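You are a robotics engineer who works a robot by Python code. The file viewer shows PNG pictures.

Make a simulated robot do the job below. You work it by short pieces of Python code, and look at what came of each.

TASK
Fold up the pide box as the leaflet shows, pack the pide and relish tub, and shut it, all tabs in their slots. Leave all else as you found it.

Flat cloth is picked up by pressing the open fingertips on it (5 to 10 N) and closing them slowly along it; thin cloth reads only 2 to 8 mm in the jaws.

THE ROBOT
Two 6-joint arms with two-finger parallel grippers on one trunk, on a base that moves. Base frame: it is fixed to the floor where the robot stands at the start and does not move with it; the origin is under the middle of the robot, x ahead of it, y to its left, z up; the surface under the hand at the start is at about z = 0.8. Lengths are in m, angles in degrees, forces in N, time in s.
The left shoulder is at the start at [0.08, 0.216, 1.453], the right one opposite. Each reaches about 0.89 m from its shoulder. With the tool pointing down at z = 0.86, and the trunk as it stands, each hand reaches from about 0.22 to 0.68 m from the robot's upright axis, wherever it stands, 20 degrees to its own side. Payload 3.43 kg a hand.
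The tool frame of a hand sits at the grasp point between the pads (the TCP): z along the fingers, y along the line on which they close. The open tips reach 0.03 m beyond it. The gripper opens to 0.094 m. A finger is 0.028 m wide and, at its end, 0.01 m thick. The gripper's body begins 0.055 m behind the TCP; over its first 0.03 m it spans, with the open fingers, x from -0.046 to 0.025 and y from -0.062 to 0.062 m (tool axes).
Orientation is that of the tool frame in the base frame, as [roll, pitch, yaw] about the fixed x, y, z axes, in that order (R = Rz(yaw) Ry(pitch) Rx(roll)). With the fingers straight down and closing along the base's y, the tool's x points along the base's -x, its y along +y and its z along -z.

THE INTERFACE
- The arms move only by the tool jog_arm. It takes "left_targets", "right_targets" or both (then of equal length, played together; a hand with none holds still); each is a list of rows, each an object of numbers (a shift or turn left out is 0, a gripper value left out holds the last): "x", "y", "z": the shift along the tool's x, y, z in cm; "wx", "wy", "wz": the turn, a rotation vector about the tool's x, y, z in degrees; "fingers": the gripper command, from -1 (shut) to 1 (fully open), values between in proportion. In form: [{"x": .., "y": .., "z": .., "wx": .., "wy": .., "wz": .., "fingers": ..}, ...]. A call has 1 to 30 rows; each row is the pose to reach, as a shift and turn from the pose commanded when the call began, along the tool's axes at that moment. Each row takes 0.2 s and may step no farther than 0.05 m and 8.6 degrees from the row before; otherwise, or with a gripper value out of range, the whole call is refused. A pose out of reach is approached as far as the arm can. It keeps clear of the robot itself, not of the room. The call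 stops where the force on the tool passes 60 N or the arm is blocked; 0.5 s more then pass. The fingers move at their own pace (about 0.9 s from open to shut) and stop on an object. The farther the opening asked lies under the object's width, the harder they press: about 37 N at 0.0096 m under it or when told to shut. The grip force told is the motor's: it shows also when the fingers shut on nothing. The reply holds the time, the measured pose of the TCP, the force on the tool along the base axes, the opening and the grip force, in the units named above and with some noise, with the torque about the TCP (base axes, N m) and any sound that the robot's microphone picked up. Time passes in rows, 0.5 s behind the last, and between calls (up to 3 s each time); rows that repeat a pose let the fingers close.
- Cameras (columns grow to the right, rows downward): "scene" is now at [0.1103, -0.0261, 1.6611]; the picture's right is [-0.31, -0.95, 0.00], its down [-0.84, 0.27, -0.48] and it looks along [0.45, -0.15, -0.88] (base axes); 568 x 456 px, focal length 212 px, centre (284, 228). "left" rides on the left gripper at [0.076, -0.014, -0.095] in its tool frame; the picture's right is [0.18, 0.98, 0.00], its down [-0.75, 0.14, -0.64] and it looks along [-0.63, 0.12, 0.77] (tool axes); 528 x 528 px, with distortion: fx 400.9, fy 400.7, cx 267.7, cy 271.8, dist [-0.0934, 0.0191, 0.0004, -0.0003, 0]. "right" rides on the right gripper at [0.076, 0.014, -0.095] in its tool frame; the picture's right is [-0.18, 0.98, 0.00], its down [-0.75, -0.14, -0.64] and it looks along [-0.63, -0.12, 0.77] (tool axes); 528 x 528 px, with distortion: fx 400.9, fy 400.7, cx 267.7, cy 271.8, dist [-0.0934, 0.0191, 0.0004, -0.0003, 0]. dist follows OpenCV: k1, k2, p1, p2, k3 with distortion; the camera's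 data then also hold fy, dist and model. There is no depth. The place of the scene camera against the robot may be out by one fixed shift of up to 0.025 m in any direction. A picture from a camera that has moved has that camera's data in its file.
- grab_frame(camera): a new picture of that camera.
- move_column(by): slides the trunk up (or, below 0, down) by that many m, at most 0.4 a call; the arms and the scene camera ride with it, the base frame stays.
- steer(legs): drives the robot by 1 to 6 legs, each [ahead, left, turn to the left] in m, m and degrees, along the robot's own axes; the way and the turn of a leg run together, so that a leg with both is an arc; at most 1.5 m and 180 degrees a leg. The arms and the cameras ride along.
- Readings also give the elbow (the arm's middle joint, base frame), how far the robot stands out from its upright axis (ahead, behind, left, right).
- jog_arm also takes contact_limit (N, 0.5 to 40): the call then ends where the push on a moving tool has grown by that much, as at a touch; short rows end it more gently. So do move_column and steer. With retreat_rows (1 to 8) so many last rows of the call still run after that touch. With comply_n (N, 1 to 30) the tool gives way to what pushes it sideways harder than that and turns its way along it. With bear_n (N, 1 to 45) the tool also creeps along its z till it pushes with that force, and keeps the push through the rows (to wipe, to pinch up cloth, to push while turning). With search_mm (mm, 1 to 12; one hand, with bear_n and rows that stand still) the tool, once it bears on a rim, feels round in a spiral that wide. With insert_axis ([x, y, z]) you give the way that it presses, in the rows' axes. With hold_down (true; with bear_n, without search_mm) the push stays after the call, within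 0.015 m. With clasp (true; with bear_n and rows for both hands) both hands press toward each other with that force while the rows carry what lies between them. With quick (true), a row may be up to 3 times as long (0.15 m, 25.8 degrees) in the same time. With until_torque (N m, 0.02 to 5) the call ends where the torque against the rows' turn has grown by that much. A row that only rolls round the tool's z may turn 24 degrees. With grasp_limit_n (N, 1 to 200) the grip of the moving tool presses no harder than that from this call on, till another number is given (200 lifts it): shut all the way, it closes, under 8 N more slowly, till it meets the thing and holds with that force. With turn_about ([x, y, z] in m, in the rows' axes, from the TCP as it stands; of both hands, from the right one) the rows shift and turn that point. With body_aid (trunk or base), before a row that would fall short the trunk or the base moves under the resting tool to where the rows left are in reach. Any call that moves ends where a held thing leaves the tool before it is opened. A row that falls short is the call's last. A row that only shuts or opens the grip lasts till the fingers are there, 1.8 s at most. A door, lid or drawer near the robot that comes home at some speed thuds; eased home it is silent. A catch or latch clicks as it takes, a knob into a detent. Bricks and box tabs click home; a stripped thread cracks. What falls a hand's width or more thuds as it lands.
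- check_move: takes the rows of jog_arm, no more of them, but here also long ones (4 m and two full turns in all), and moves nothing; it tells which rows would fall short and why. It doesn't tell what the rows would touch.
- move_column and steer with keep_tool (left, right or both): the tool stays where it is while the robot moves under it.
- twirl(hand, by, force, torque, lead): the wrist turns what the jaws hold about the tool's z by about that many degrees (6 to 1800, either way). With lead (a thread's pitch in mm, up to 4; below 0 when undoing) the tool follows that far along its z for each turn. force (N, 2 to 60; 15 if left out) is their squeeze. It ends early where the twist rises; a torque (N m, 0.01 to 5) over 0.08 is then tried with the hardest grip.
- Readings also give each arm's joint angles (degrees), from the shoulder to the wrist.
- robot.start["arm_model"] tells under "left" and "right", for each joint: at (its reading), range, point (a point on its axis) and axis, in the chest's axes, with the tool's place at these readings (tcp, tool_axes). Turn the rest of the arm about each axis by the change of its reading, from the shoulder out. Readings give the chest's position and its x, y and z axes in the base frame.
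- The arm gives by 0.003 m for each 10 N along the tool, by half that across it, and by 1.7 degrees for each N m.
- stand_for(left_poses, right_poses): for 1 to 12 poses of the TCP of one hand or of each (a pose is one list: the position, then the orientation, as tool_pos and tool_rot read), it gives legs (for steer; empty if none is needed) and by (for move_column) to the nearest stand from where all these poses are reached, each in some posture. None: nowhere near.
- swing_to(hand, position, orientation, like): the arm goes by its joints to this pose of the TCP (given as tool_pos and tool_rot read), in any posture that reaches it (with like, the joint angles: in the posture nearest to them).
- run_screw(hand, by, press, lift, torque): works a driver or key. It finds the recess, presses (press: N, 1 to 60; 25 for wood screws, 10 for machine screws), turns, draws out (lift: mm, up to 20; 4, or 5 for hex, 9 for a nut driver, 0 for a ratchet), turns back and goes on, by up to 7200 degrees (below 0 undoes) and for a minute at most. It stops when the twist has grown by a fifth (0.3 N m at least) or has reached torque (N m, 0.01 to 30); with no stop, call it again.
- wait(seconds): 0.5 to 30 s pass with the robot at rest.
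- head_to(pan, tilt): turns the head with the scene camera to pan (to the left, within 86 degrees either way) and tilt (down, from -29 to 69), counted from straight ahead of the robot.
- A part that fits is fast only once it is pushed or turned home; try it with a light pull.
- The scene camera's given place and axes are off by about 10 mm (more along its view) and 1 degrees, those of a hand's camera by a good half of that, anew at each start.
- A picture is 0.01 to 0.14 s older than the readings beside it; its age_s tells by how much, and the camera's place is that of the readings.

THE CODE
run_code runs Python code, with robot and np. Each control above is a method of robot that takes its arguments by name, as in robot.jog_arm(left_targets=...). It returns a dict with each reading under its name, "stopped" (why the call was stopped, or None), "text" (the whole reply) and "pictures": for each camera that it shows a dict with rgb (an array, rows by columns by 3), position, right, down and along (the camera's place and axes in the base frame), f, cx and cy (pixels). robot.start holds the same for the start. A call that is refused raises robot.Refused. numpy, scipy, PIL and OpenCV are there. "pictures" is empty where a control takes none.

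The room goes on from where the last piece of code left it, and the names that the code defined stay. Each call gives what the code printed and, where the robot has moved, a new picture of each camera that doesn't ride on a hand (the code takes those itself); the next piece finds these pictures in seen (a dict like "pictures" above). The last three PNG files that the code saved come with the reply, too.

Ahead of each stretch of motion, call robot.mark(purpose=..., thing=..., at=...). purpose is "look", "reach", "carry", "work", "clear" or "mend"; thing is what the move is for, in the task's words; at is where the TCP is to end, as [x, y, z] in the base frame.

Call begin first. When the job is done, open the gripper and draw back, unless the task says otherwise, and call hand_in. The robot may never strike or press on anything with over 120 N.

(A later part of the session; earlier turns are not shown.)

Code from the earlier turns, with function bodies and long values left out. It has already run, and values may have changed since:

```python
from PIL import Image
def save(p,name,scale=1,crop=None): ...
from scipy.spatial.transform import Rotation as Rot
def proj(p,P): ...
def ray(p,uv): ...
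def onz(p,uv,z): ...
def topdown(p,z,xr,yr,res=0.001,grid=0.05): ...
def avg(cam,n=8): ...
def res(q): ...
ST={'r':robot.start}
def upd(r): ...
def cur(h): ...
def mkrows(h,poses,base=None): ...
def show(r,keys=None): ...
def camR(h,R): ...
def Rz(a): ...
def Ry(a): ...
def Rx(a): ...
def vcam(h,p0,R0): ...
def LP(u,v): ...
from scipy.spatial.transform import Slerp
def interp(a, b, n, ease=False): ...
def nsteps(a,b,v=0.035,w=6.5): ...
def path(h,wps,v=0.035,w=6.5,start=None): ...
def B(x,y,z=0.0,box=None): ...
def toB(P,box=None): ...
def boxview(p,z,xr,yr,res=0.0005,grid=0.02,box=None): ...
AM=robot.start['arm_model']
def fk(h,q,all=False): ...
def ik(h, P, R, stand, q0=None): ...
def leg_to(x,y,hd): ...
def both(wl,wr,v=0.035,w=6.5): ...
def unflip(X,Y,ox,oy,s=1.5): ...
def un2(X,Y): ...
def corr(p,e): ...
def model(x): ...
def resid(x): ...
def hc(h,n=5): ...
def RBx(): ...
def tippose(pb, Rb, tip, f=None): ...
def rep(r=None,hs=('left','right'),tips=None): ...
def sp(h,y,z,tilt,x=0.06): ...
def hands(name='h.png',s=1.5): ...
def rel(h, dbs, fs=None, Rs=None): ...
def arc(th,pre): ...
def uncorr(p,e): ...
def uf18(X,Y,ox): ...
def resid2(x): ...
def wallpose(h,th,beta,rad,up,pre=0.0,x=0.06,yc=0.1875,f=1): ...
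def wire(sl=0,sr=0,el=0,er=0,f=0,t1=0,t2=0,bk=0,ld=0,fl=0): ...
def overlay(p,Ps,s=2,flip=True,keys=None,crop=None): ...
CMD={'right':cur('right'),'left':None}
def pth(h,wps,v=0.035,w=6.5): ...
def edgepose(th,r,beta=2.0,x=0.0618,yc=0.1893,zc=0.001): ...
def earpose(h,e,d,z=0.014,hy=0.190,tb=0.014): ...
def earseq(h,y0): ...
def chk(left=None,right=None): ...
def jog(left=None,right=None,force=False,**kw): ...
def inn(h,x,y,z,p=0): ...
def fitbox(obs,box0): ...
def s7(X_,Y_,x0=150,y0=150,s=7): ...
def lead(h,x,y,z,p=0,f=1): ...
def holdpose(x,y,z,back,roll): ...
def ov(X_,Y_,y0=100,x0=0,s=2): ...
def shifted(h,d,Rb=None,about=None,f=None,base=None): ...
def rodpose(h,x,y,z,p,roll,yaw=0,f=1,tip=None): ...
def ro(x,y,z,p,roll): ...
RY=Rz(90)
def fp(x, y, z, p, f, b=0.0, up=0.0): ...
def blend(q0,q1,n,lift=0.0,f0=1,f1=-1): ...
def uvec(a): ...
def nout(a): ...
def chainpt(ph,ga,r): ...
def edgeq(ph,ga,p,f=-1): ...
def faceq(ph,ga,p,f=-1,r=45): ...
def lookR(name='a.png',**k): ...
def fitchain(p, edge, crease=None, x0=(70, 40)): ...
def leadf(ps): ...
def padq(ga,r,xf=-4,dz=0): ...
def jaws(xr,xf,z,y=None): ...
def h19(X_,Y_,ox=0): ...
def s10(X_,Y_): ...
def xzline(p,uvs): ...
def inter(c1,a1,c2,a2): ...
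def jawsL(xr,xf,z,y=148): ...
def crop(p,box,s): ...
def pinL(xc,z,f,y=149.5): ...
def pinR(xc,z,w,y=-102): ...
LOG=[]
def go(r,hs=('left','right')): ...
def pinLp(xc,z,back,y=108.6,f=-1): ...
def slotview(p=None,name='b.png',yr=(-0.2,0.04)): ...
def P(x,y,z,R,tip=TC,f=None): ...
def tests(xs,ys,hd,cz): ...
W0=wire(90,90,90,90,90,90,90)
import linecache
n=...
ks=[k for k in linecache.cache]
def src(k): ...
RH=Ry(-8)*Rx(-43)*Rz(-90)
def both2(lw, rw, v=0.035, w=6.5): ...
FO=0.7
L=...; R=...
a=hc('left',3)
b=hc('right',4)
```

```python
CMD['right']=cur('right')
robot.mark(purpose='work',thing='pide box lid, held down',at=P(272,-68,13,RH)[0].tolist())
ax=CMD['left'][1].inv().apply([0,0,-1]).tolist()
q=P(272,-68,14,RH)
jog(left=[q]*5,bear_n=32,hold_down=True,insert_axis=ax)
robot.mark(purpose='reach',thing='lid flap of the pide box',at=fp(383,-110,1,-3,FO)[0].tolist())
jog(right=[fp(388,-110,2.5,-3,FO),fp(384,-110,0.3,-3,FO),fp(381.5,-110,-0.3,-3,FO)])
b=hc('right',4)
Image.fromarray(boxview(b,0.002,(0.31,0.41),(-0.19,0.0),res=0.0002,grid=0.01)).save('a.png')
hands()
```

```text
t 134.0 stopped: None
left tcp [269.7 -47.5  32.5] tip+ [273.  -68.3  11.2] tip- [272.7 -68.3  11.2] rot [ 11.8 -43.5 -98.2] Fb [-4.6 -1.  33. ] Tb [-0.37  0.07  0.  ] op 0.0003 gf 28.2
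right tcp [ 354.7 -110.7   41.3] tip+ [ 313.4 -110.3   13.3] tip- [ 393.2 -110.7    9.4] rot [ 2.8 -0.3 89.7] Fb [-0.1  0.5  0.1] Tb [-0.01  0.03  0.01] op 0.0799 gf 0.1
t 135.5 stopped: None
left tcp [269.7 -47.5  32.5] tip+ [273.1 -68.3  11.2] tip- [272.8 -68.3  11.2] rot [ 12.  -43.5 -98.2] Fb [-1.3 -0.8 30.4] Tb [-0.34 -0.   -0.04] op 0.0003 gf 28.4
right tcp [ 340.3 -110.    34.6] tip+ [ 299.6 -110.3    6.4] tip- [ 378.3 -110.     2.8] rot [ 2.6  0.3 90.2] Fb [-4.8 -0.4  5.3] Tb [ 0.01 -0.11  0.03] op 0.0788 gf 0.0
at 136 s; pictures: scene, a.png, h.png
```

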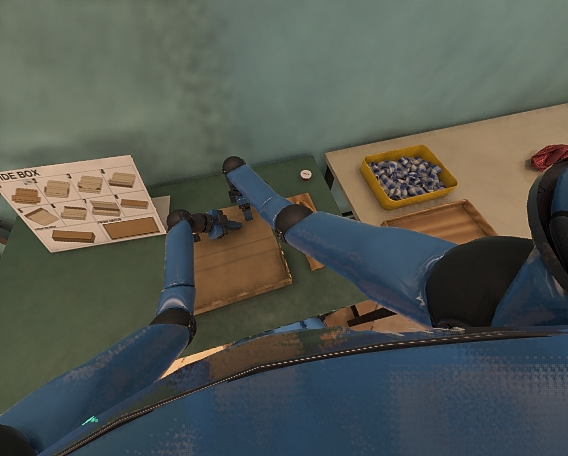

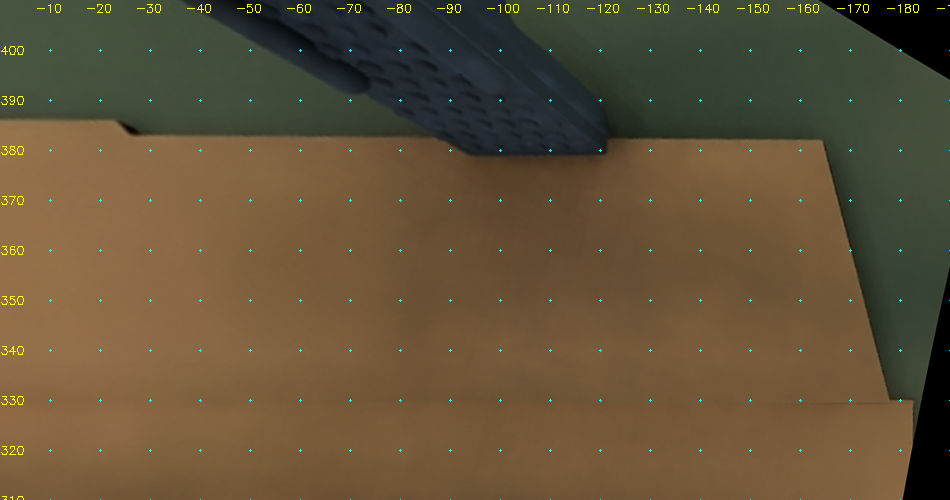

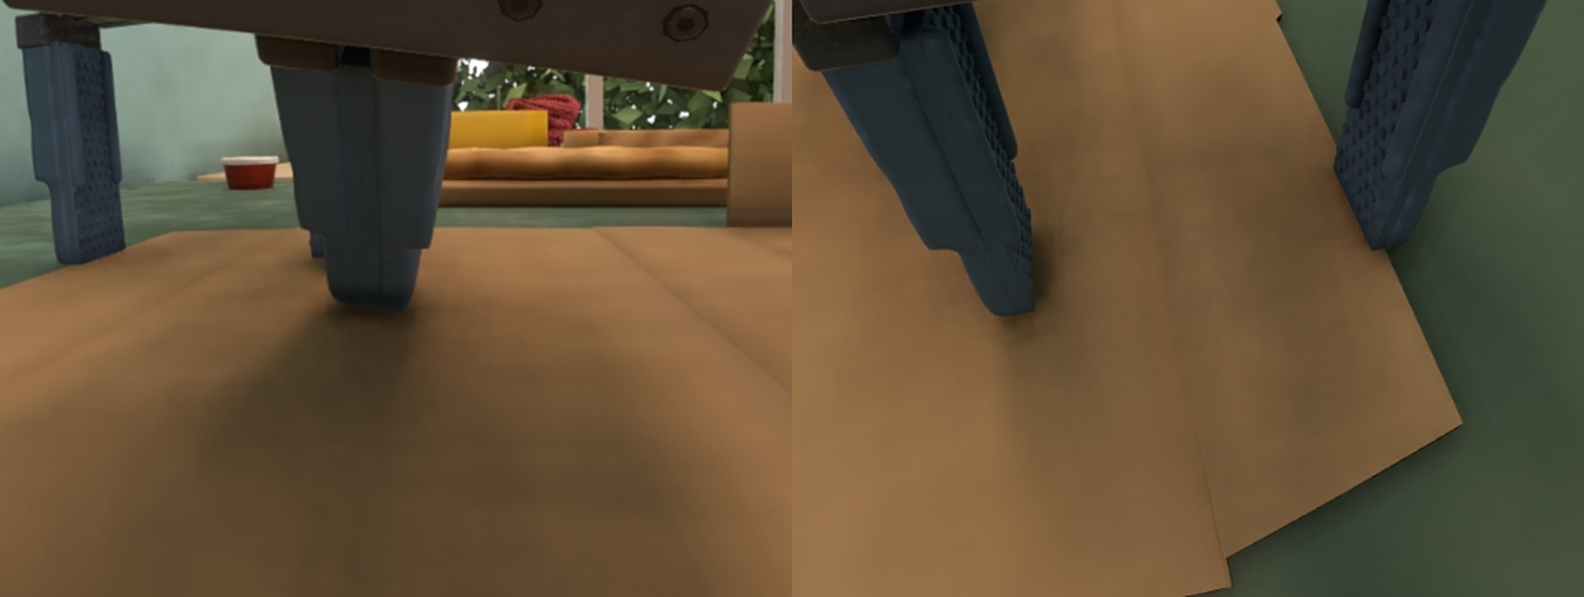

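```python
robot.mark(purpose='mend',thing='lid flap of the pide box',at=fp(386,-110,1,-3,FO)[0].tolist())
jog(right=[fp(381.5,-110,4.5,-3,FO),fp(389,-110,4.5,-3,FO),fp(390,-110,1.5,-3,FO),fp(389,-110,-0.5,-3,FO)],learn=0)
b=hc('right',4)
Image.fromarray(boxview(b,0.002,(0.31,0.41),(-0.19,0.0),res=0.0002,grid=0.01)).save('a.png')
```

```text
t 136.6 stopped: None
left tcp [269.8 -47.4  32.5] tip+ [273.1 -68.3  11.3] tip- [272.8 -68.3  11.2] rot [ 11.8 -43.6 -98.2] Fb [-4.  -1.2 31.5] Tb [-0.37  0.11 -0.03] op 0.0003 gf 28.9
right tcp [ 348.9 -110.    31.4] tip+ [ 307.8 -110.4    3.3] tip- [ 387.1 -110.1   -0.4] rot [ 2.7  0.3 90.2] Fb [-0.1 -0.5  0.4] Tb [ 0.02 -0.01  0.01] op 0.0794 gf 0.1
at 137 s; pictures: scene, a.png
```

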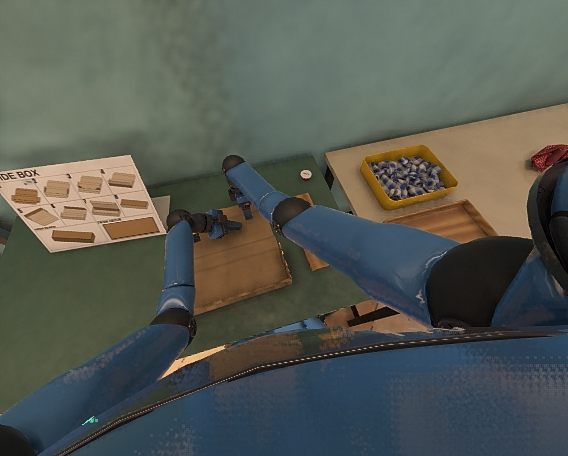

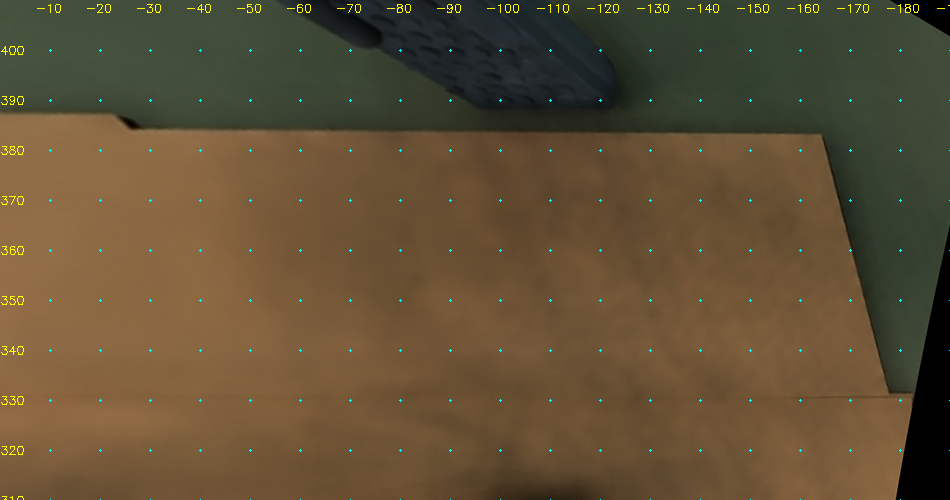

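```python
robot.mark(purpose='work',thing='lid flap of the pide box',at=fp(365,-110,40,-8,FO)[0].tolist())
jog(right=[fp(388,-110,-1.8,-3.7,FO),fp(384,-110,-2.2,-4,FO),fp(379,-110,-2.4,-4,FO),fp(374,-110,-2.4,-4,FO)],learn=0)
b=hc('right',4)
Image.fromarray(boxview(b,0.002,(0.31,0.41),(-0.19,0.0),res=0.0002,grid=0.01)).save('a.png')
```

```text
t 137.8 stopped: None
left tcp [270.  -47.3  32.4] tip+ [273.1 -68.3  11.2] tip- [272.8 -68.3  11.1] rot [ 11.2 -43.8 -97.9] Fb [-8.4 -1.2 33.6] Tb [-0.39  0.2  -0.12] op 0.0003 gf 28.9
right tcp [ 342.6 -111.6   33.5] tip+ [ 300.4 -111.6    5. ] tip- [ 382.6 -111.5    2. ] rot [ 2.1 -0.  90. ] Fb [18.2  1.5 -0.2] Tb [-0.02 -0.55 -0.08] op 0.0822 gf 9.6
at 138 s; pictures: scene, a.png
```

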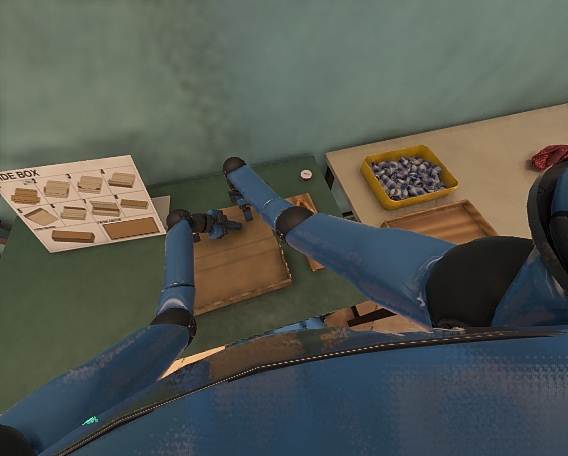

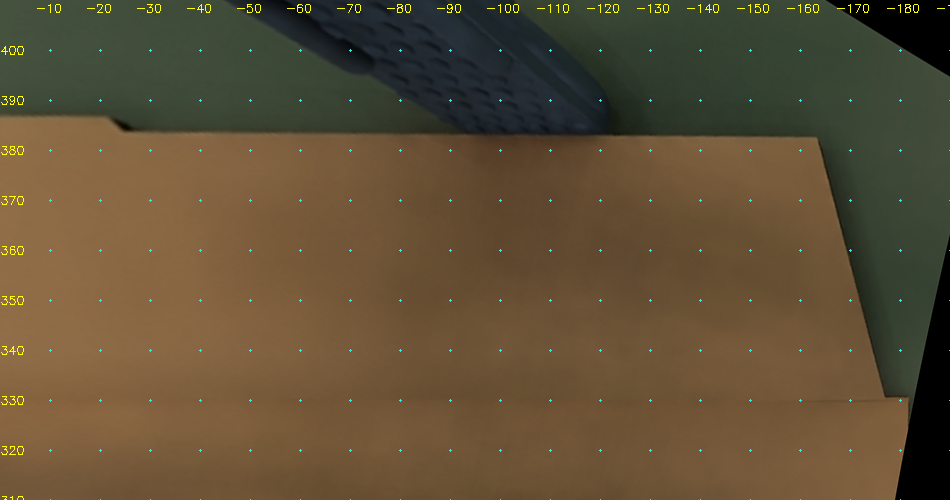

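```python
a=hc('left',6);b=hc('right',6)
A=Image.fromarray(a['rgb'][::-1,::-1]).crop((0,230,160,350)).resize((960,720),Image.BICUBIC)
Bm=Image.fromarray(b['rgb'][::-1,::-1]).crop((320,200,480,320)).resize((960,720),Image.BICUBIC)
Image.fromarray(np.hstack([np.array(A),np.array(Bm)])).save('a.png')
```

```text
at 138 s; pictures: a.png
```

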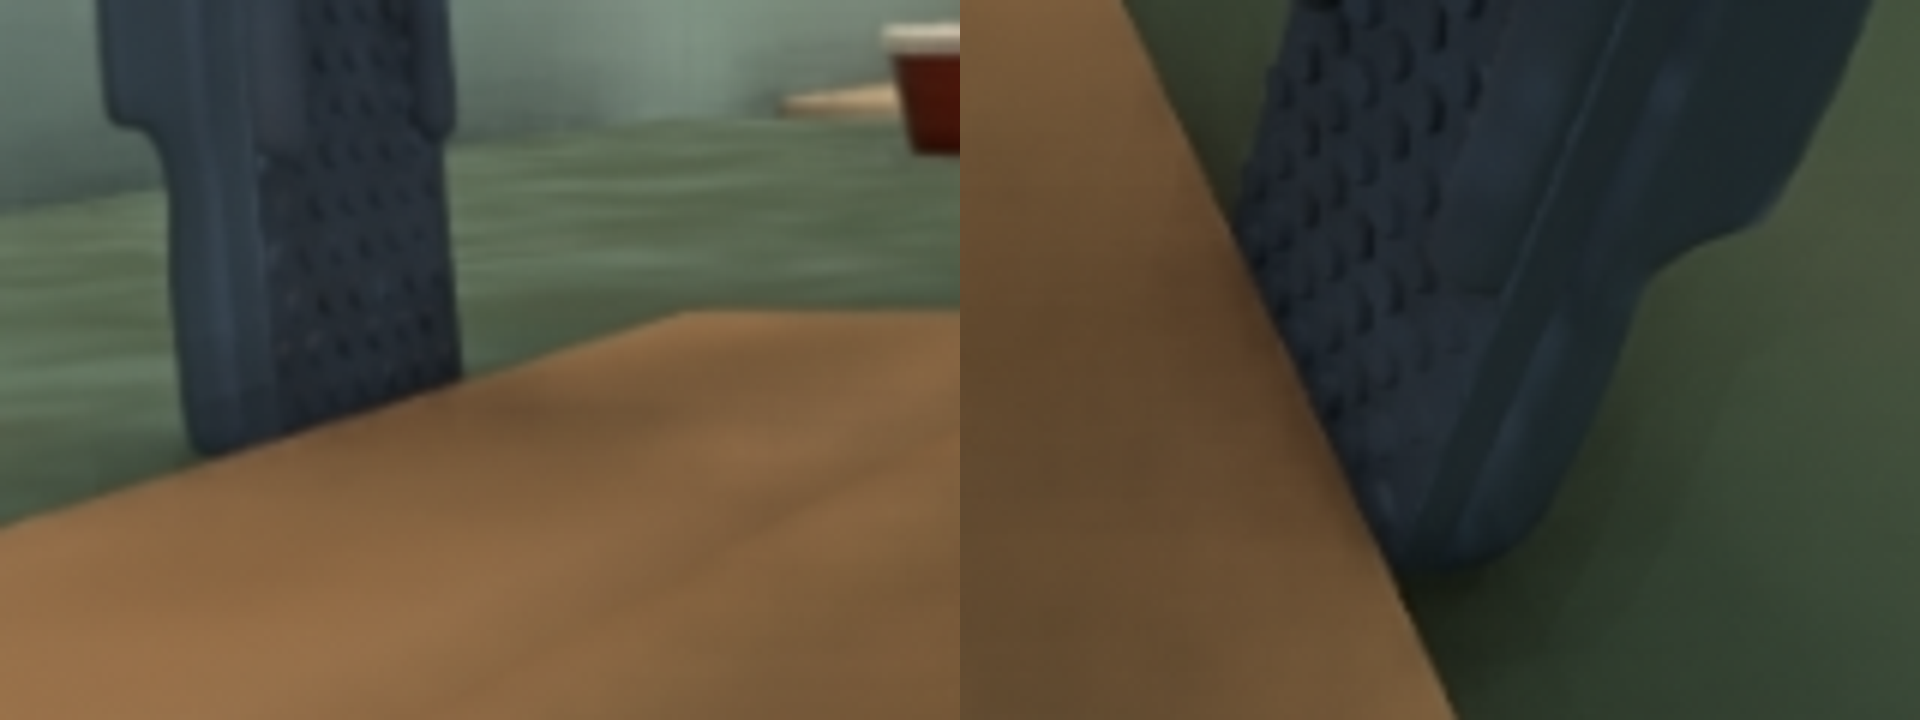

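```python
CC=np.array([[0.47,0.24],[0.24,0.45]])
def flapq(th,Rr,T,beta,r=52.8,below=1.8,thick=1.2,y=-110):
    t=np.radians(th);u=np.array([np.cos(t),np.sin(t)]);n=np.array([-np.sin(t),np.cos(t)])
    F=Rr*u-T*n
    pad=np.array([-np.sin(np.radians(beta)),-np.cos(np.radians(beta))])
    tip=np.array([330,1.3])+r*u-thick*min(1,th/20)*n+pad*(below-thick*min(1,th/20))
    c=tip-CC@F-np.array([-1.9+0.1*F[0],0])
    return fp(c[0],y,c[1],-beta,FO),c.round(1)
print(flapq(2.7,18,1,4)[1])
sch=[(7,18.5,2,4.5),(13,18.5,3.5,5),(21,18,5,6),(30,17,7,7.5),(39,16,8,9),(48,15,8,10.5)]
for s in sch: print(s,flapq(*s)[1])
jog(right=[flapq(*s)[0] for s in sch],learn=0)
a,b=hands()
```

```text
[374.3  -2.3]
(7, 18.5, 2, 4.5) [373.6   1.4]
(13, 18.5, 3.5, 5) [372.5   6.5]
(21, 18, 5, 6) [370.5  13.2]
(30, 17, 7, 7.5) [367.2  20.6]
(39, 16, 8, 9) [362.7  27.1]
(48, 15, 8, 10.5) [357.5  32.7]
t 139.8 stopped: None
left tcp [269.1 -47.5  32.5] tip+ [272.4 -68.4  11.2] tip- [272.1 -68.4  11.2] rot [ 11.5 -43.6 -98.1] Fb [-7.4 -0.7 32.2] Tb [-0.32  0.18 -0.09] op 0.0003 gf 28.9
right tcp [ 320.9 -110.8   68.3] tip+ [ 276.3 -111.    45.8] tip- [ 354.9 -110.6   31.7] rot [10.2 -0.1 90.2] Fb [-0.8 -0.3  0. ] Tb [0.   0.01 0.02] op 0.0799 gf 0.0
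at 140 s; pictures: scene, h.png
```

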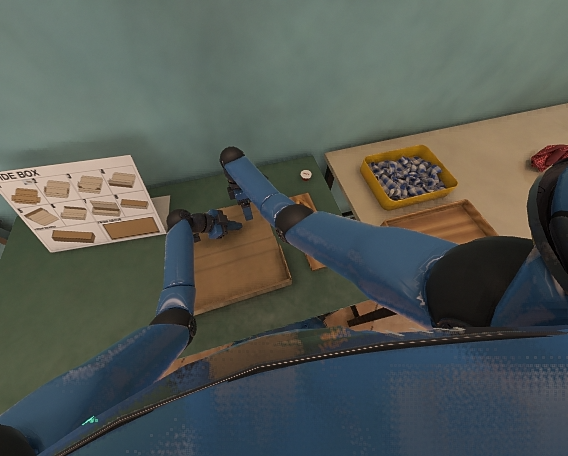

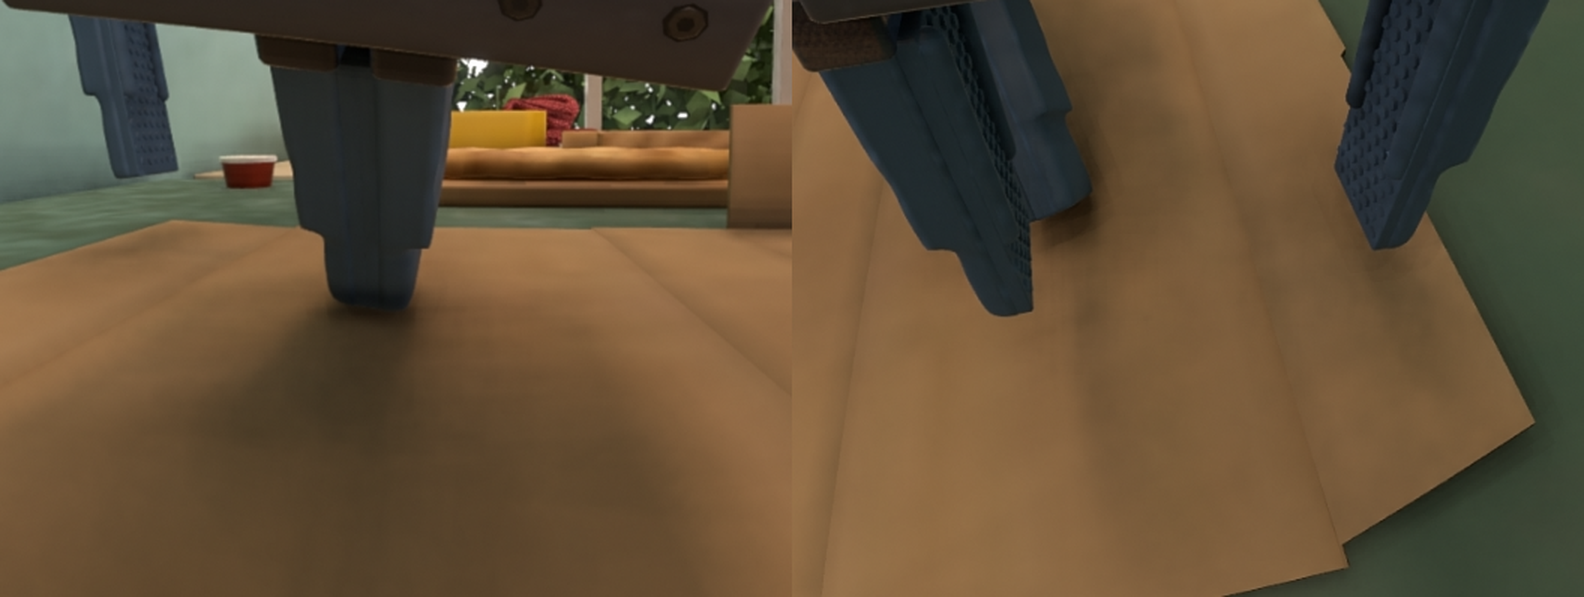

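```python
a=hc('left',6);b=hc('right',6)
# corner of the flap (right far) in both cameras
A=Image.fromarray(a['rgb'][::-1,::-1]).crop((40,230,240,380)).resize((960,720),Image.BICUBIC)
Bm=Image.fromarray(b['rgb'][::-1,::-1]).crop((328,370,528,520)).resize((960,720),Image.BICUBIC)
Image.fromarray(np.hstack([np.array(A),np.array(Bm)])).save('a.png')
for fl in [0,4,8,12]:
    t=np.radians(fl);c=B(0.330+0.0528*np.cos(t),-0.164,0.0025+0.0528*np.sin(t));k=B(0.3305,-0.178,0.0025)
    print(fl,[((527-proj(p,c)[0]-o+.5)*4.8).round(0) for p,o in [(a,np.array([40,230])),(b,np.array([328,370]))]],[((527-proj(p,k)[0]-o+.5)*4.8).round(0) for p,o in [(a,np.array([40,230])),(b,np.array([328,370]))]])
```

```text
0 [array([331., 267.]), array([809., 202.])] [array([724., 258.]), array([206., 587.])]
4 [array([331., 241.]), array([821., 188.])] [array([724., 258.]), array([206., 587.])]
8 [array([332., 215.]), array([831., 175.])] [array([724., 258.]), array([206., 587.])]
12 [array([335., 189.]), array([837., 162.])] [array([724., 258.]), array([206., 587.])]
at 140 s; pictures: a.png
```

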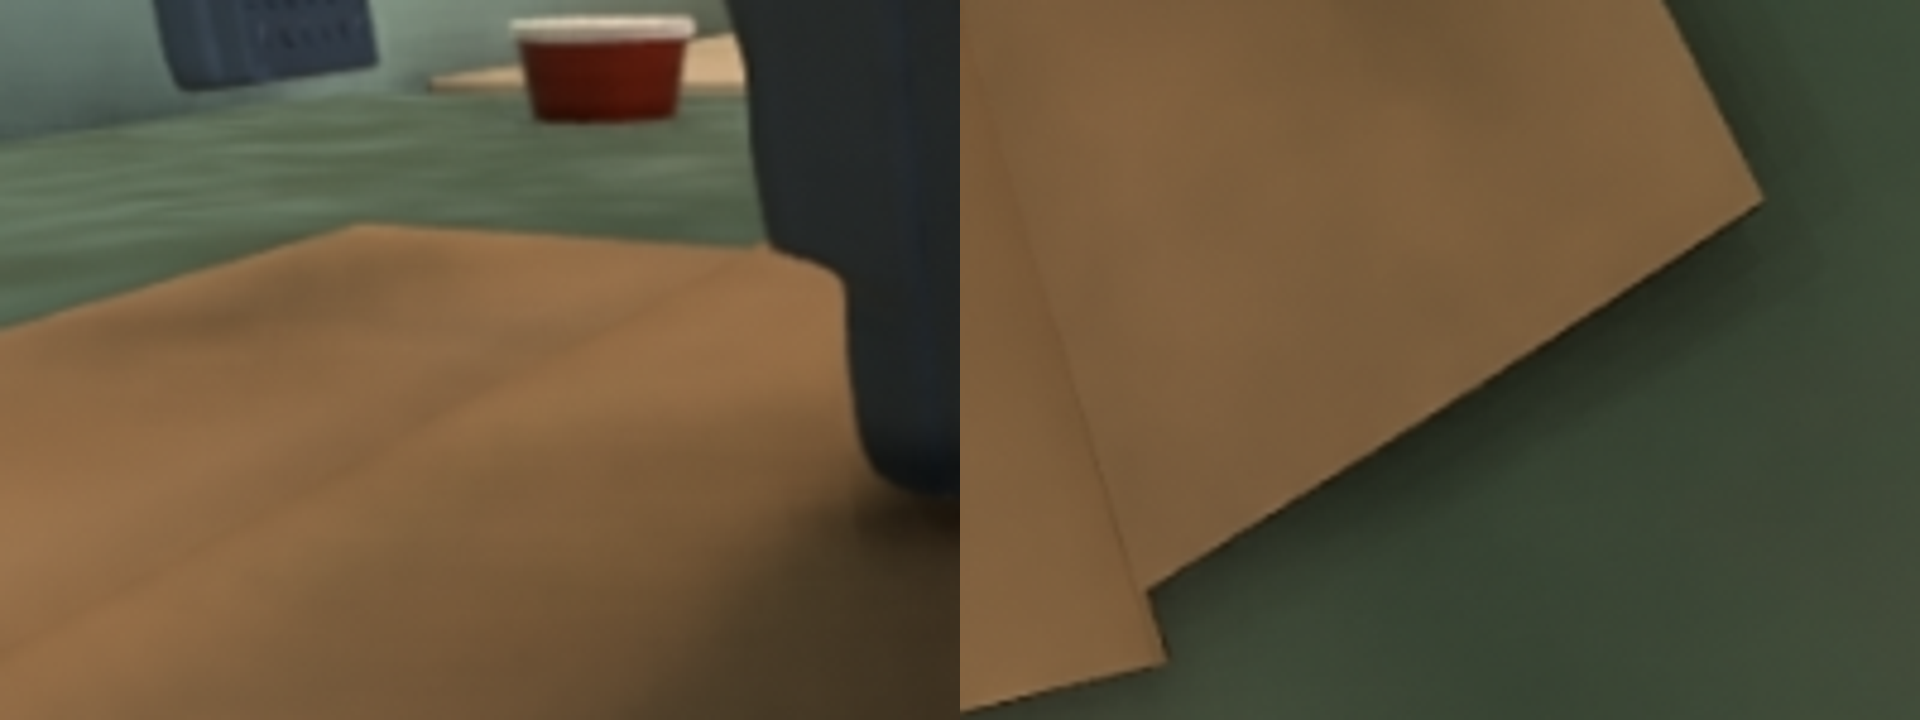

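```python
robot.mark(purpose='mend',thing='lid flap of the pide box',at=fp(384,-110,0,-8,FO)[0].tolist())
jog(right=[fp(378,-110,25,-9.5,FO),fp(390,-110,15,-8.5,FO),fp(392,-110,5,-8,FO),fp(390,-110,0,-8,FO),fp(386,-110,-1.2,-8,FO),fp(383,-110,-1.8,-8,FO)],learn=0)
def closeup(ca=(0,230,160,350),cb=(320,200,480,320),name='a.png'):
    a=hc('left',5);b=hc('right',5)
    A=Image.fromarray(a['rgb'][::-1,::-1]).crop(ca).resize((960,720),Image.BICUBIC)
    Bm=Image.fromarray(b['rgb'][::-1,::-1]).crop(cb).resize((960,720),Image.BICUBIC)
    Image.fromarray(np.hstack([np.array(A),np.array(Bm)])).save(name);return a,b
a,b=closeup()
```

```text
t 140.9 stopped: None
left tcp [269.2 -47.4  32.5] tip+ [272.4 -68.3  11.2] tip- [272.1 -68.3  11.2] rot [ 11.5 -43.6 -98.1] Fb [-7.3 -0.2 31.7] Tb [-0.32  0.2  -0.09] op 0.0003 gf 28.8
right tcp [ 353.3 -110.4   43.8] tip+ [ 309.6 -110.6   19.7] tip- [ 388.7 -110.1    8.5] rot [ 8.1 -0.1 90.3] Fb [-0.6 -0.3 -0.3] Tb [0.03 0.02 0.  ] op 0.0799 gf 0.0
  > right hand out of reach, approached as far as the arm can: row 3 (row 3: the arm is stretched; short by 0.005 m and 0.0 degrees)
at 141 s; pictures: scene, a.png
```

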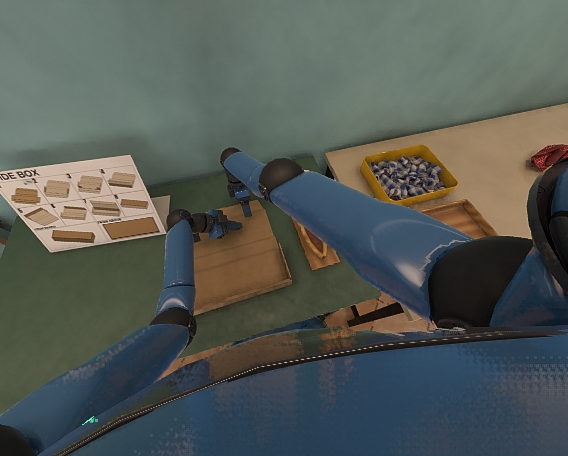

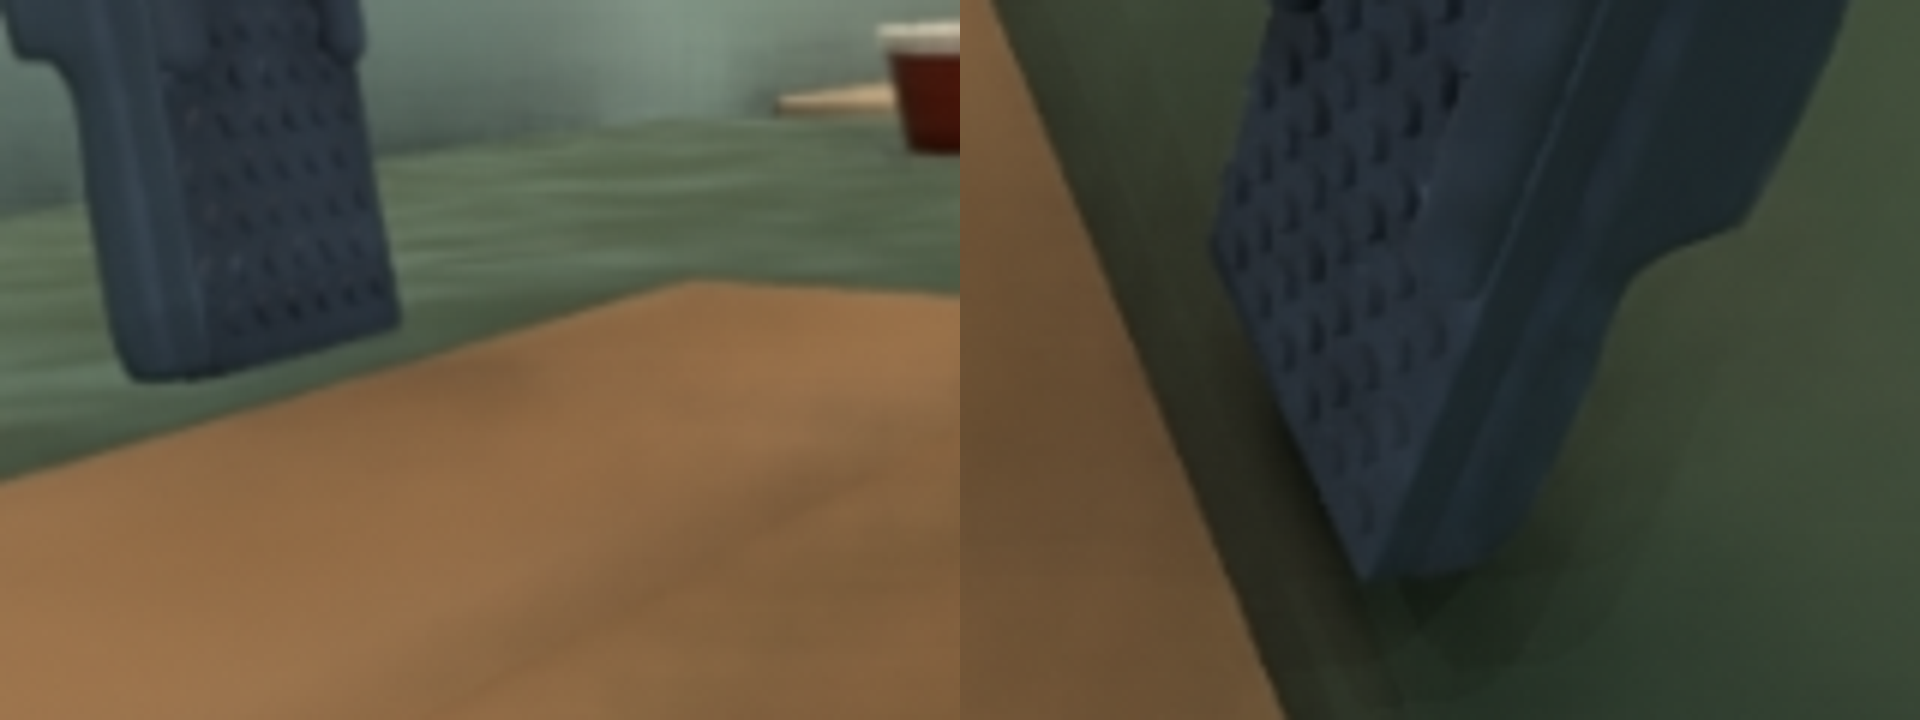

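```python
r=ST['r'];print(r['right_joint angles'],r['left_joint angles'],r['chest position'],r['trunk travel left (down, up)'], AM['right']['range'])
st=list(r['robot x, y, heading'])
qR=[0,30,0,70,0,-100,-80]
for cz in [1.355,1.335,1.315,1.295]:
    print(cz)
    for n,h,q in [('flap0','right',fp(390,-110,-2,-8,FO)),('flap20','right',fp(372,-110,12,-14,FO)),('flap60','right',fp(350,-110,40,-16,FO)),('hold','left',P(272,-68,11,RH)),('holdbase','left',P(70,70,2,Ry(-12))),('holdbaseup','left',P(100,70,70,Ry(-12))),('lid50','right',P(250,-110,160,Ry(-30)*RY)),('lid90','right',P(130,-110,197,Ry(-60)*RY))]:
        o=ik(h,q[0],q[1],st+[cz],r[h+'_joint angles'] if n=='hold' else qR);print('  ',n,o[0],o[1])
```

```text
[-17.5, 58.8, 0.0, 9.1, 2.6, -75.8, -73.5] [-5.4, 15.5, 0.0, 74.2, 44.0, -80.4, -92.1] [0.2943, -0.3864, 1.3546] [-0.687, 0.153] [[-107.0, 107.0], [-66.0, 124.0], [0.0, 0.0], [2.0, 147.0], [-164.0, 164.0], [-115.0, 115.0], [-172.0, 172.0]]
1.355
   flap0 [-17.  56.   0.  13.   2. -77. -73.] 0.0
   flap20 [-17.  56.   0.  16.   4. -85. -74.] 0.0
   flap60 [ -17.   45.    0.   43.    5. -103.  -72.] 0.0
   hold [ -6.  15.   0.  76.  43. -81. -90.] 0.0
   holdbase [-18. -20.   0. 122.  -4. -91.  18.] 0.0
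   holdbaseup [ -16.  -13.    0.  129.   -3. -105.   15.] 0.0
   lid50 [ -29.   10.    0.  117.  -14. -100.  -67.] 0.0
   lid90 [-56. -19.   0. 136. -47. -79. -41.] 0.0
1.335
   flap0 [-17.  49.   0.  31.   2. -88. -73.] 0.0
   flap20 [-17.  51.   0.  31.   4. -95. -73.] 0.0
   flap60 [ -17.   44.    0.   48.    5. -107.  -72.] 0.0
   hold [ -6.  15.   0.  80.  42. -83. -88.] 0.0
   holdbase [-18. -20.   0. 126.  -4. -94.  17.] 0.0
   holdbaseup [ -16.  -12.    0.  132.   -3. -109.   15.] 0.0
   lid50 [ -29.   11.    0.  119.  -14. -103.  -68.] 0.0
   lid90 [-56. -17.   0. 139. -47. -82. -45.] 0.0
1.315
   flap0 [-17.  47.   0.  39.   2. -94. -73.] 0.0
   flap20 [ -17.   49.    0.   38.    4. -100.  -73.] 0.0
   flap60 [ -17.   44.    0.   52.    5. -111.  -71.] 0.0
   hold [ -6.  14.   0.  84.  42. -86. -85.] 0.0
   holdbase [-18. -19.   0. 129.  -4. -98.  17.] 0.0
   holdbaseup [ -16.  -10.    0.  134.   -4. -113.   14.] 0.0
   lid50 [ -29.   13.    0.  121.  -15. -106.  -69.] 0.0
   lid90 [-56. -15.   0. 142. -46. -85. -48.] 0.0
1.295
   flap0 [-17.  46.   0.  44.   2. -98. -72.] 0.0
   flap20 [ -17.   48.    0.   43.    4. -105.  -72.] 0.0
   flap60 [ -17.   44.    0.   55.    5. -115.  -71.] 0.0
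   hold [ -6.  15.   0.  87.  42. -89. -83.] 0.0
   holdbase [ -18.  -18.    0.  132.   -4. -102.   17.] 0.0
   holdbaseup [ -16.   -9.    0.  137.   -4. -115.   14.] 4.3
   lid50 [ -29.   15.    0.  122.  -15. -110.  -70.] 0.0
   lid90 [-56. -13.   0. 144. -46. -88. -51.] 0.0
at 141 s; pictures: none, as the robot has not moved
```

```python
robot.mark(purpose='mend',thing='lid flap of the pide box',at=cur('right')[0].tolist())
r=go(robot.move_column(by=-0.03,keep_tool='both'))
print(r['right_joint angles'],r['chest position'])
```

```text
t 141.6 stopped: None
left tcp [269.1 -47.5  32.5] tip+ [272.4 -68.4  11.2] tip- [272.1 -68.4  11.2] rot [ 11.5 -43.6 -98.1] Fb [-6.  -0.6 31.4] Tb [-0.37  0.13 -0.07] op 0.0003 gf 29.0
right tcp [ 353.3 -110.4   43.1] tip+ [ 309.6 -110.6   19. ] tip- [ 388.7 -110.1    7.8] rot [ 8.1 -0.1 90.3] Fb [-0.5  0.2  0.4] Tb [-0.02 -0.04  0.01] op 0.0799 gf 0.0
  > right hand out of reach, approached as far as the arm can: row 1
[-17.5, 61.5, 0.0, 4.2, 2.6, -73.6, -73.6] [0.2927, -0.3855, 1.3484]
at 142 s; pictures: scene
```

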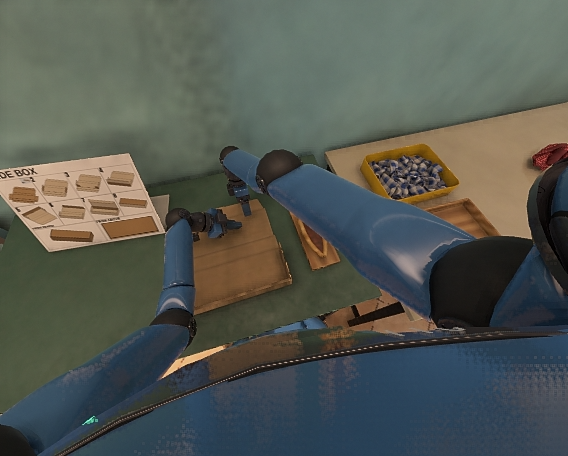

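```python
print(LOG[-1])
CMD['right']=cur('right')
jog(right=[fp(389,-110,18,-6,FO),fp(389,-110,26,-6,FO)],learn=0)
print(ST['r']['right_joint angles'])
```

```text
time: 141.6
left_tool_pos: [0.817, -0.2136, 0.8329]
left_tool_rot: [168.5, 43.6, 96.9]
left_wrist_force: [-5.6, -2.1, 31.4]
left_still pressing with: 32
left_torque: [-0.39, 0.03, -0.07]
left_opening: 0.0003
left_finger_force: 29.0
left_joint angles: [-5.4, 15.3, 0.0, 75.7, 43.8, -81.2, -91.2]
left_elbow: [0.4495, -0.1337, 1.0099]
right_tool_pos: [0.9146, -0.2526, 0.8435]
right_tool_rot: [171.9, 0.1, -74.7]
right_wrist_force: [-0.5, 0.1, 0.4]
right_torque: [-0.01, -0.04, 0.01]
right_opening: 0.0799
right_finger_force: 0.0
right_joint angles: [-17.5, 61.5, 0.0, 4.2, 2.6, -73.6, -73.6]
right_elbow: [0.7176, -0.3938, 1.2089]
right hand out of reach, approached as far as the arm can: row 1
trunk travel left (down, up): [-0.679, 0.161]
robot x, y, heading: [0.2988, -0.3811, 15.1]
stands out: [0.711, 0.374, 0.341, 0.359]
chest position: [0.2927, -0.3855, 1.3484]
chest axes: [[0.9657, 0.2596, 0.0035], [-0.2596, 0.9657, 0.0001], [-0.0033, -0.001, 1.0]]
head pan, tilt: [-18.0, 61.5]
stops so far: 1, the hardest at 61 N
Traceback (most recent call last):
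  File "code95", line 3, in <module>
    jog(right=[fp(389,-110,18,-6,FO),fp(389,-110,26,-6,FO)],learn=0)
    ~~~^^^^^^^^^^^^^^^^^^^^^^^^^^^^^^^^^^^^^^^^^^^^^^^^^^^^^^^^^^^^^
  File "code31", line 9, in jog
    if 'every row is in reach' not in t and not force: raise RuntimeError(t)
                                                       ^^^^^^^^^^^^^^^^^^^^^
RuntimeError: right hand would fall short: row 1, 2 (row 1: joint 3 at its end (1 is at the shoulder); short by 0.009 m and 2.0 degrees; another posture of the arm reaches the last pose; with body_aid the robot looks for a place from which the rows are in reach)
at 142 s; pictures: scene
```

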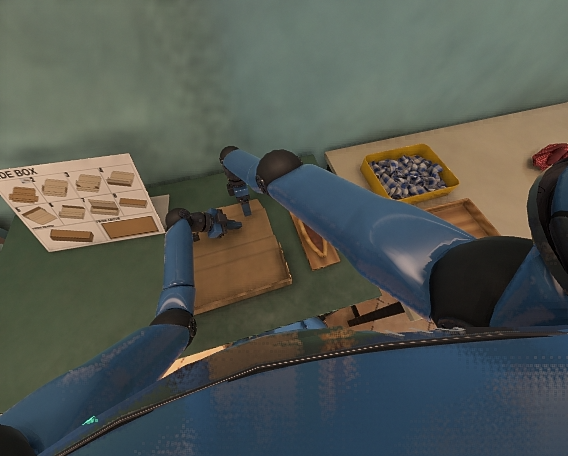

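```python
r=ST['r'];cp=np.array(r['chest position']);st=[cp[0],cp[1],r['robot x, y, heading'][2],cp[2]]
q0=np.array(r['right_joint angles'])
tg=fp(390,-110,30,-7,FO)
o=ik('right',tg[0],tg[1],st,[-17,48,0,35,2,-90,-73]);print(o)
q1=o[0]
Rs=Rz(st[2])
def tipof(q):
    p,R=fk('right',q);p=Rs.apply(p)+[st[0],st[1],st[3]];R=Rs*R
    return (toB(p+R.apply([0,-0.04,0.03]))*1000).round(1)
for t in np.linspace(0,1,9): print(round(t,2),tipof(q0*(1-t)+q1*t))
print(tg[0],tg[1].as_euler('xyz',degrees=True))
```

```text
(array([-17.,  49.,   0.,  36.,   2., -91., -73.]), 0.0, array([ 0.36, -0.13, -0.21]), array([ 0.66, -0.03, -0.28]))
0.0 [ 386.1 -108.3    5.3]
0.12 [ 389.9 -108.     7.9]
0.25 [ 392.9 -107.9   10.8]
0.38 [ 395.3 -108.1   14.2]
0.5 [ 397.  -108.5   17.9]
0.62 [ 397.9 -109.2   22. ]
0.75 [ 398.1 -110.2   26.4]
0.88 [ 397.5 -111.4   31. ]
1.0 [ 396.3 -112.8   36. ]
[ 0.9151 -0.252   0.865 ] [173.       0.     -75.0277]
at 142 s; pictures: none, as the robot has not moved
```

```python
robot.mark(purpose='mend',thing='lid flap of the pide box',at=tg[0].tolist())
r=go(robot.swing_to(hand='right',position=tg[0].tolist(),orientation=tg[1].as_euler('xyz',degrees=True).tolist(),like=[-17,49,0,36,2,-91,-73]))
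print(r['right_joint angles'],r['chest position'])
```

```text
t 143.2 stopped: None
left tcp [269.1 -47.5  32.5] tip+ [272.4 -68.4  11.2] tip- [272.1 -68.4  11.2] rot [ 11.6 -43.5 -98.1] Fb [-4.5 -0.  31.7] Tb [-0.37  0.11 -0.05] op 0.0003 gf 29.3
right tcp [ 353.2 -109.8   64.1] tip+ [ 310.  -109.7   39. ] tip- [ 389.3 -110.1   29.6] rot [ 6.8  0.1 89.7] Fb [-0.1  0.4  0.2] Tb [ 0.01  0.03 -0.01] op 0.0799 gf 0.1
[-17.6, 47.5, 0.0, 37.6, 2.1, -91.8, -72.1] [0.2944, -0.3861, 1.3471]
at 143 s; pictures: scene
```

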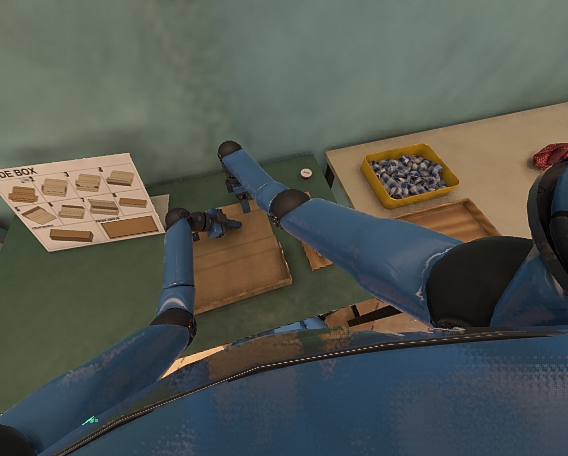

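```python
robot.mark(purpose='reach',thing='lid flap of the pide box',at=fp(384,-110,0,-8,FO)[0].tolist())
r=go(robot.move_column(by=-0.022,keep_tool='left'))
print(r['right_joint angles'],r['chest position'],r.get('left_still pressing with'))
CMD['right']=cur('right')
```

```text
t 144.2 stopped: None
left tcp [269.1 -47.5  32.5] tip+ [272.4 -68.4  11.2] tip- [272.1 -68.4  11.2] rot [ 11.6 -43.5 -98.1] Fb [-6.  -1.1 29.9] Tb [-0.36  0.16 -0.05] op 0.0003 gf 29.1
right tcp [ 353.2 -110.3   43.4] tip+ [ 309.9 -110.2   18.4] tip- [ 389.2 -110.4    8.8] rot [ 6.9  0.1 89.8] Fb [ 1.1 -0.3  0.5] Tb [-0.03  0.02  0.03] op 0.0799 gf 0.0
[-17.6, 47.6, 0.0, 37.5, 2.1, -91.9, -72.1] [0.2943, -0.3865, 1.3254] 32
at 144 s; pictures: scene
```

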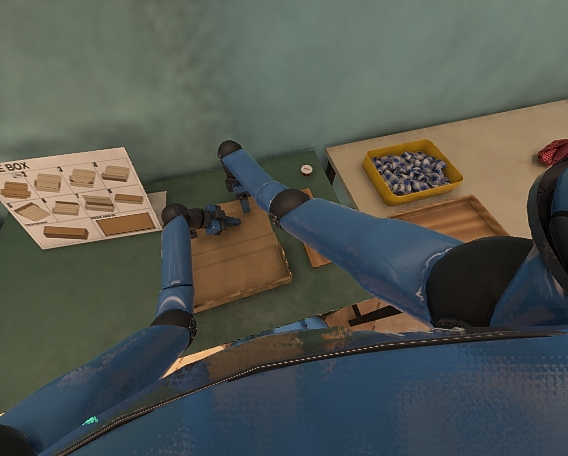

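```python
jog(right=[fp(389.5,-110,3,-8,FO),fp(388,-110,-0.5,-8,FO),fp(384,-110,-1.5,-8,FO),fp(380,-110,-2.2,-8,FO)],learn=0)
print(ST['r']['right_joint angles'])
a,b=closeup()
```

```text
t 145.4 stopped: None
left tcp [269.1 -47.5  32.5] tip+ [272.5 -68.4  11.2] tip- [272.2 -68.4  11.1] rot [ 11.8 -43.4 -98.2] Fb [-5.2 -0.5 31.7] Tb [-0.35  0.12 -0.04] op 0.0003 gf 28.9
right tcp [ 347.3 -109.9   35. ] tip+ [ 304.  -110.2   10.1] tip- [ 383.3 -109.7    0.4] rot [ 7.   0.  90.3] Fb [3.6 0.1 5.2] Tb [-0.   -0.36  0.  ] op 0.0799 gf 1.3
[-17.8, 46.3, 0.0, 38.6, 2.2, -91.8, -72.4]
at 145 s; pictures: scene, a.png
```

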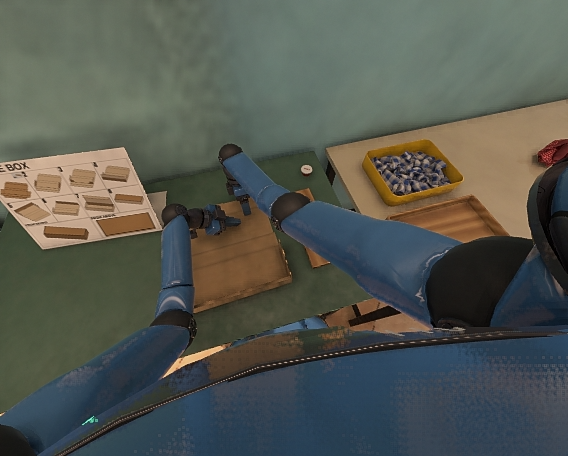

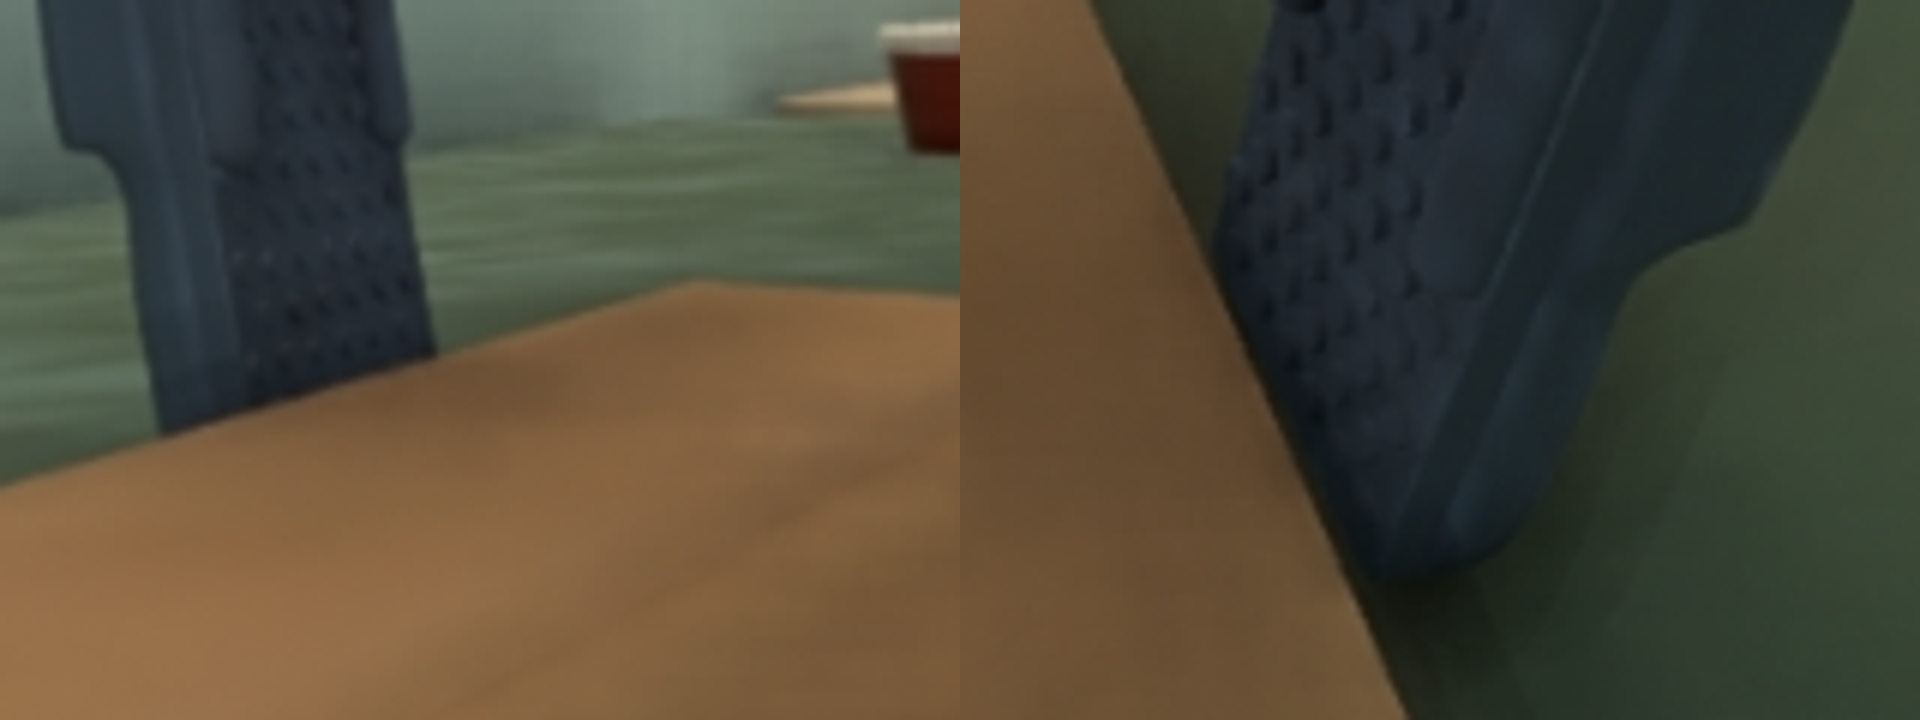

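```python
def flapq(th,Rr,T,beta,r=52.8,below=3.6,y=-110,xc=328.0):
    t=np.radians(th);u=np.array([np.cos(t),np.sin(t)]);n=np.array([-np.sin(t),np.cos(t)])
    F=Rr*u-T*n
    pad=np.array([-np.sin(np.radians(beta)),-np.cos(np.radians(beta))])
    tip=np.array([xc,0.9])+r*u-1.2*n+pad*below
    c=tip-CC@F-np.array([0.1*F[0],0])
    return fp(c[0],y,c[1],-beta,FO),c.round(1),tip.round(1)
sch=[(4.5,21,-1,9),(9,22,5,10.5),(15,22,8,12.5),(22,20,8,14.5),(30,18,8,16)]
for s in sch: print(s,flapq(*s)[1:])
robot.mark(purpose='work',thing='lid flap of the pide box',at=flapq(*sch[-1])[0][0].tolist())
jog(right=[fp(374,-110,-3.8,-8.3,FO)]+[flapq(*s)[0] for s in sch],learn=0)
print(ST['r']['right_joint angles'])
a,b=hands()
```

```text
(4.5, 21, -1, 9) (array([367.6,  -5.9]), array([380.2,   0.3]))
(9, 22, 5, 10.5) (array([367.2,  -0.3]), array([379.7,   4.4]))
(15, 22, 8, 12.5) (array([365.7,   5.2]), array([378.5,   9.9]))
(22, 20, 8, 14.5) (array([364.2,  10.9]), array([376.5,  16.1]))
(30, 18, 8, 16) (array([361.7,  17.2]), array([373.3,  22.8]))
t 147.1 stopped: None
left tcp [269.5 -47.6  33.2] tip+ [272.6 -68.5  11.9] tip- [272.3 -68.5  11.8] rot [ 11.1 -43.5 -97.9] Fb [-9.2  0.2 33.4] Tb [-0.35  0.24 -0.12] op 0.0003 gf 28.7
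right tcp [ 342.8 -109.1   58.1] tip+ [ 295.8 -108.9   38.7] tip- [ 375.5 -109.2   19.2] rot [13.8 -0.2 89.7] Fb [19.1 -2.5  1.8] Tb [ 0.03 -0.74 -0.26] op 0.082 gf 8.7
[-17.3, 51.1, 0.0, 33.0, 4.4, -97.4, -72.5]
at 147 s; pictures: scene, h.png
```

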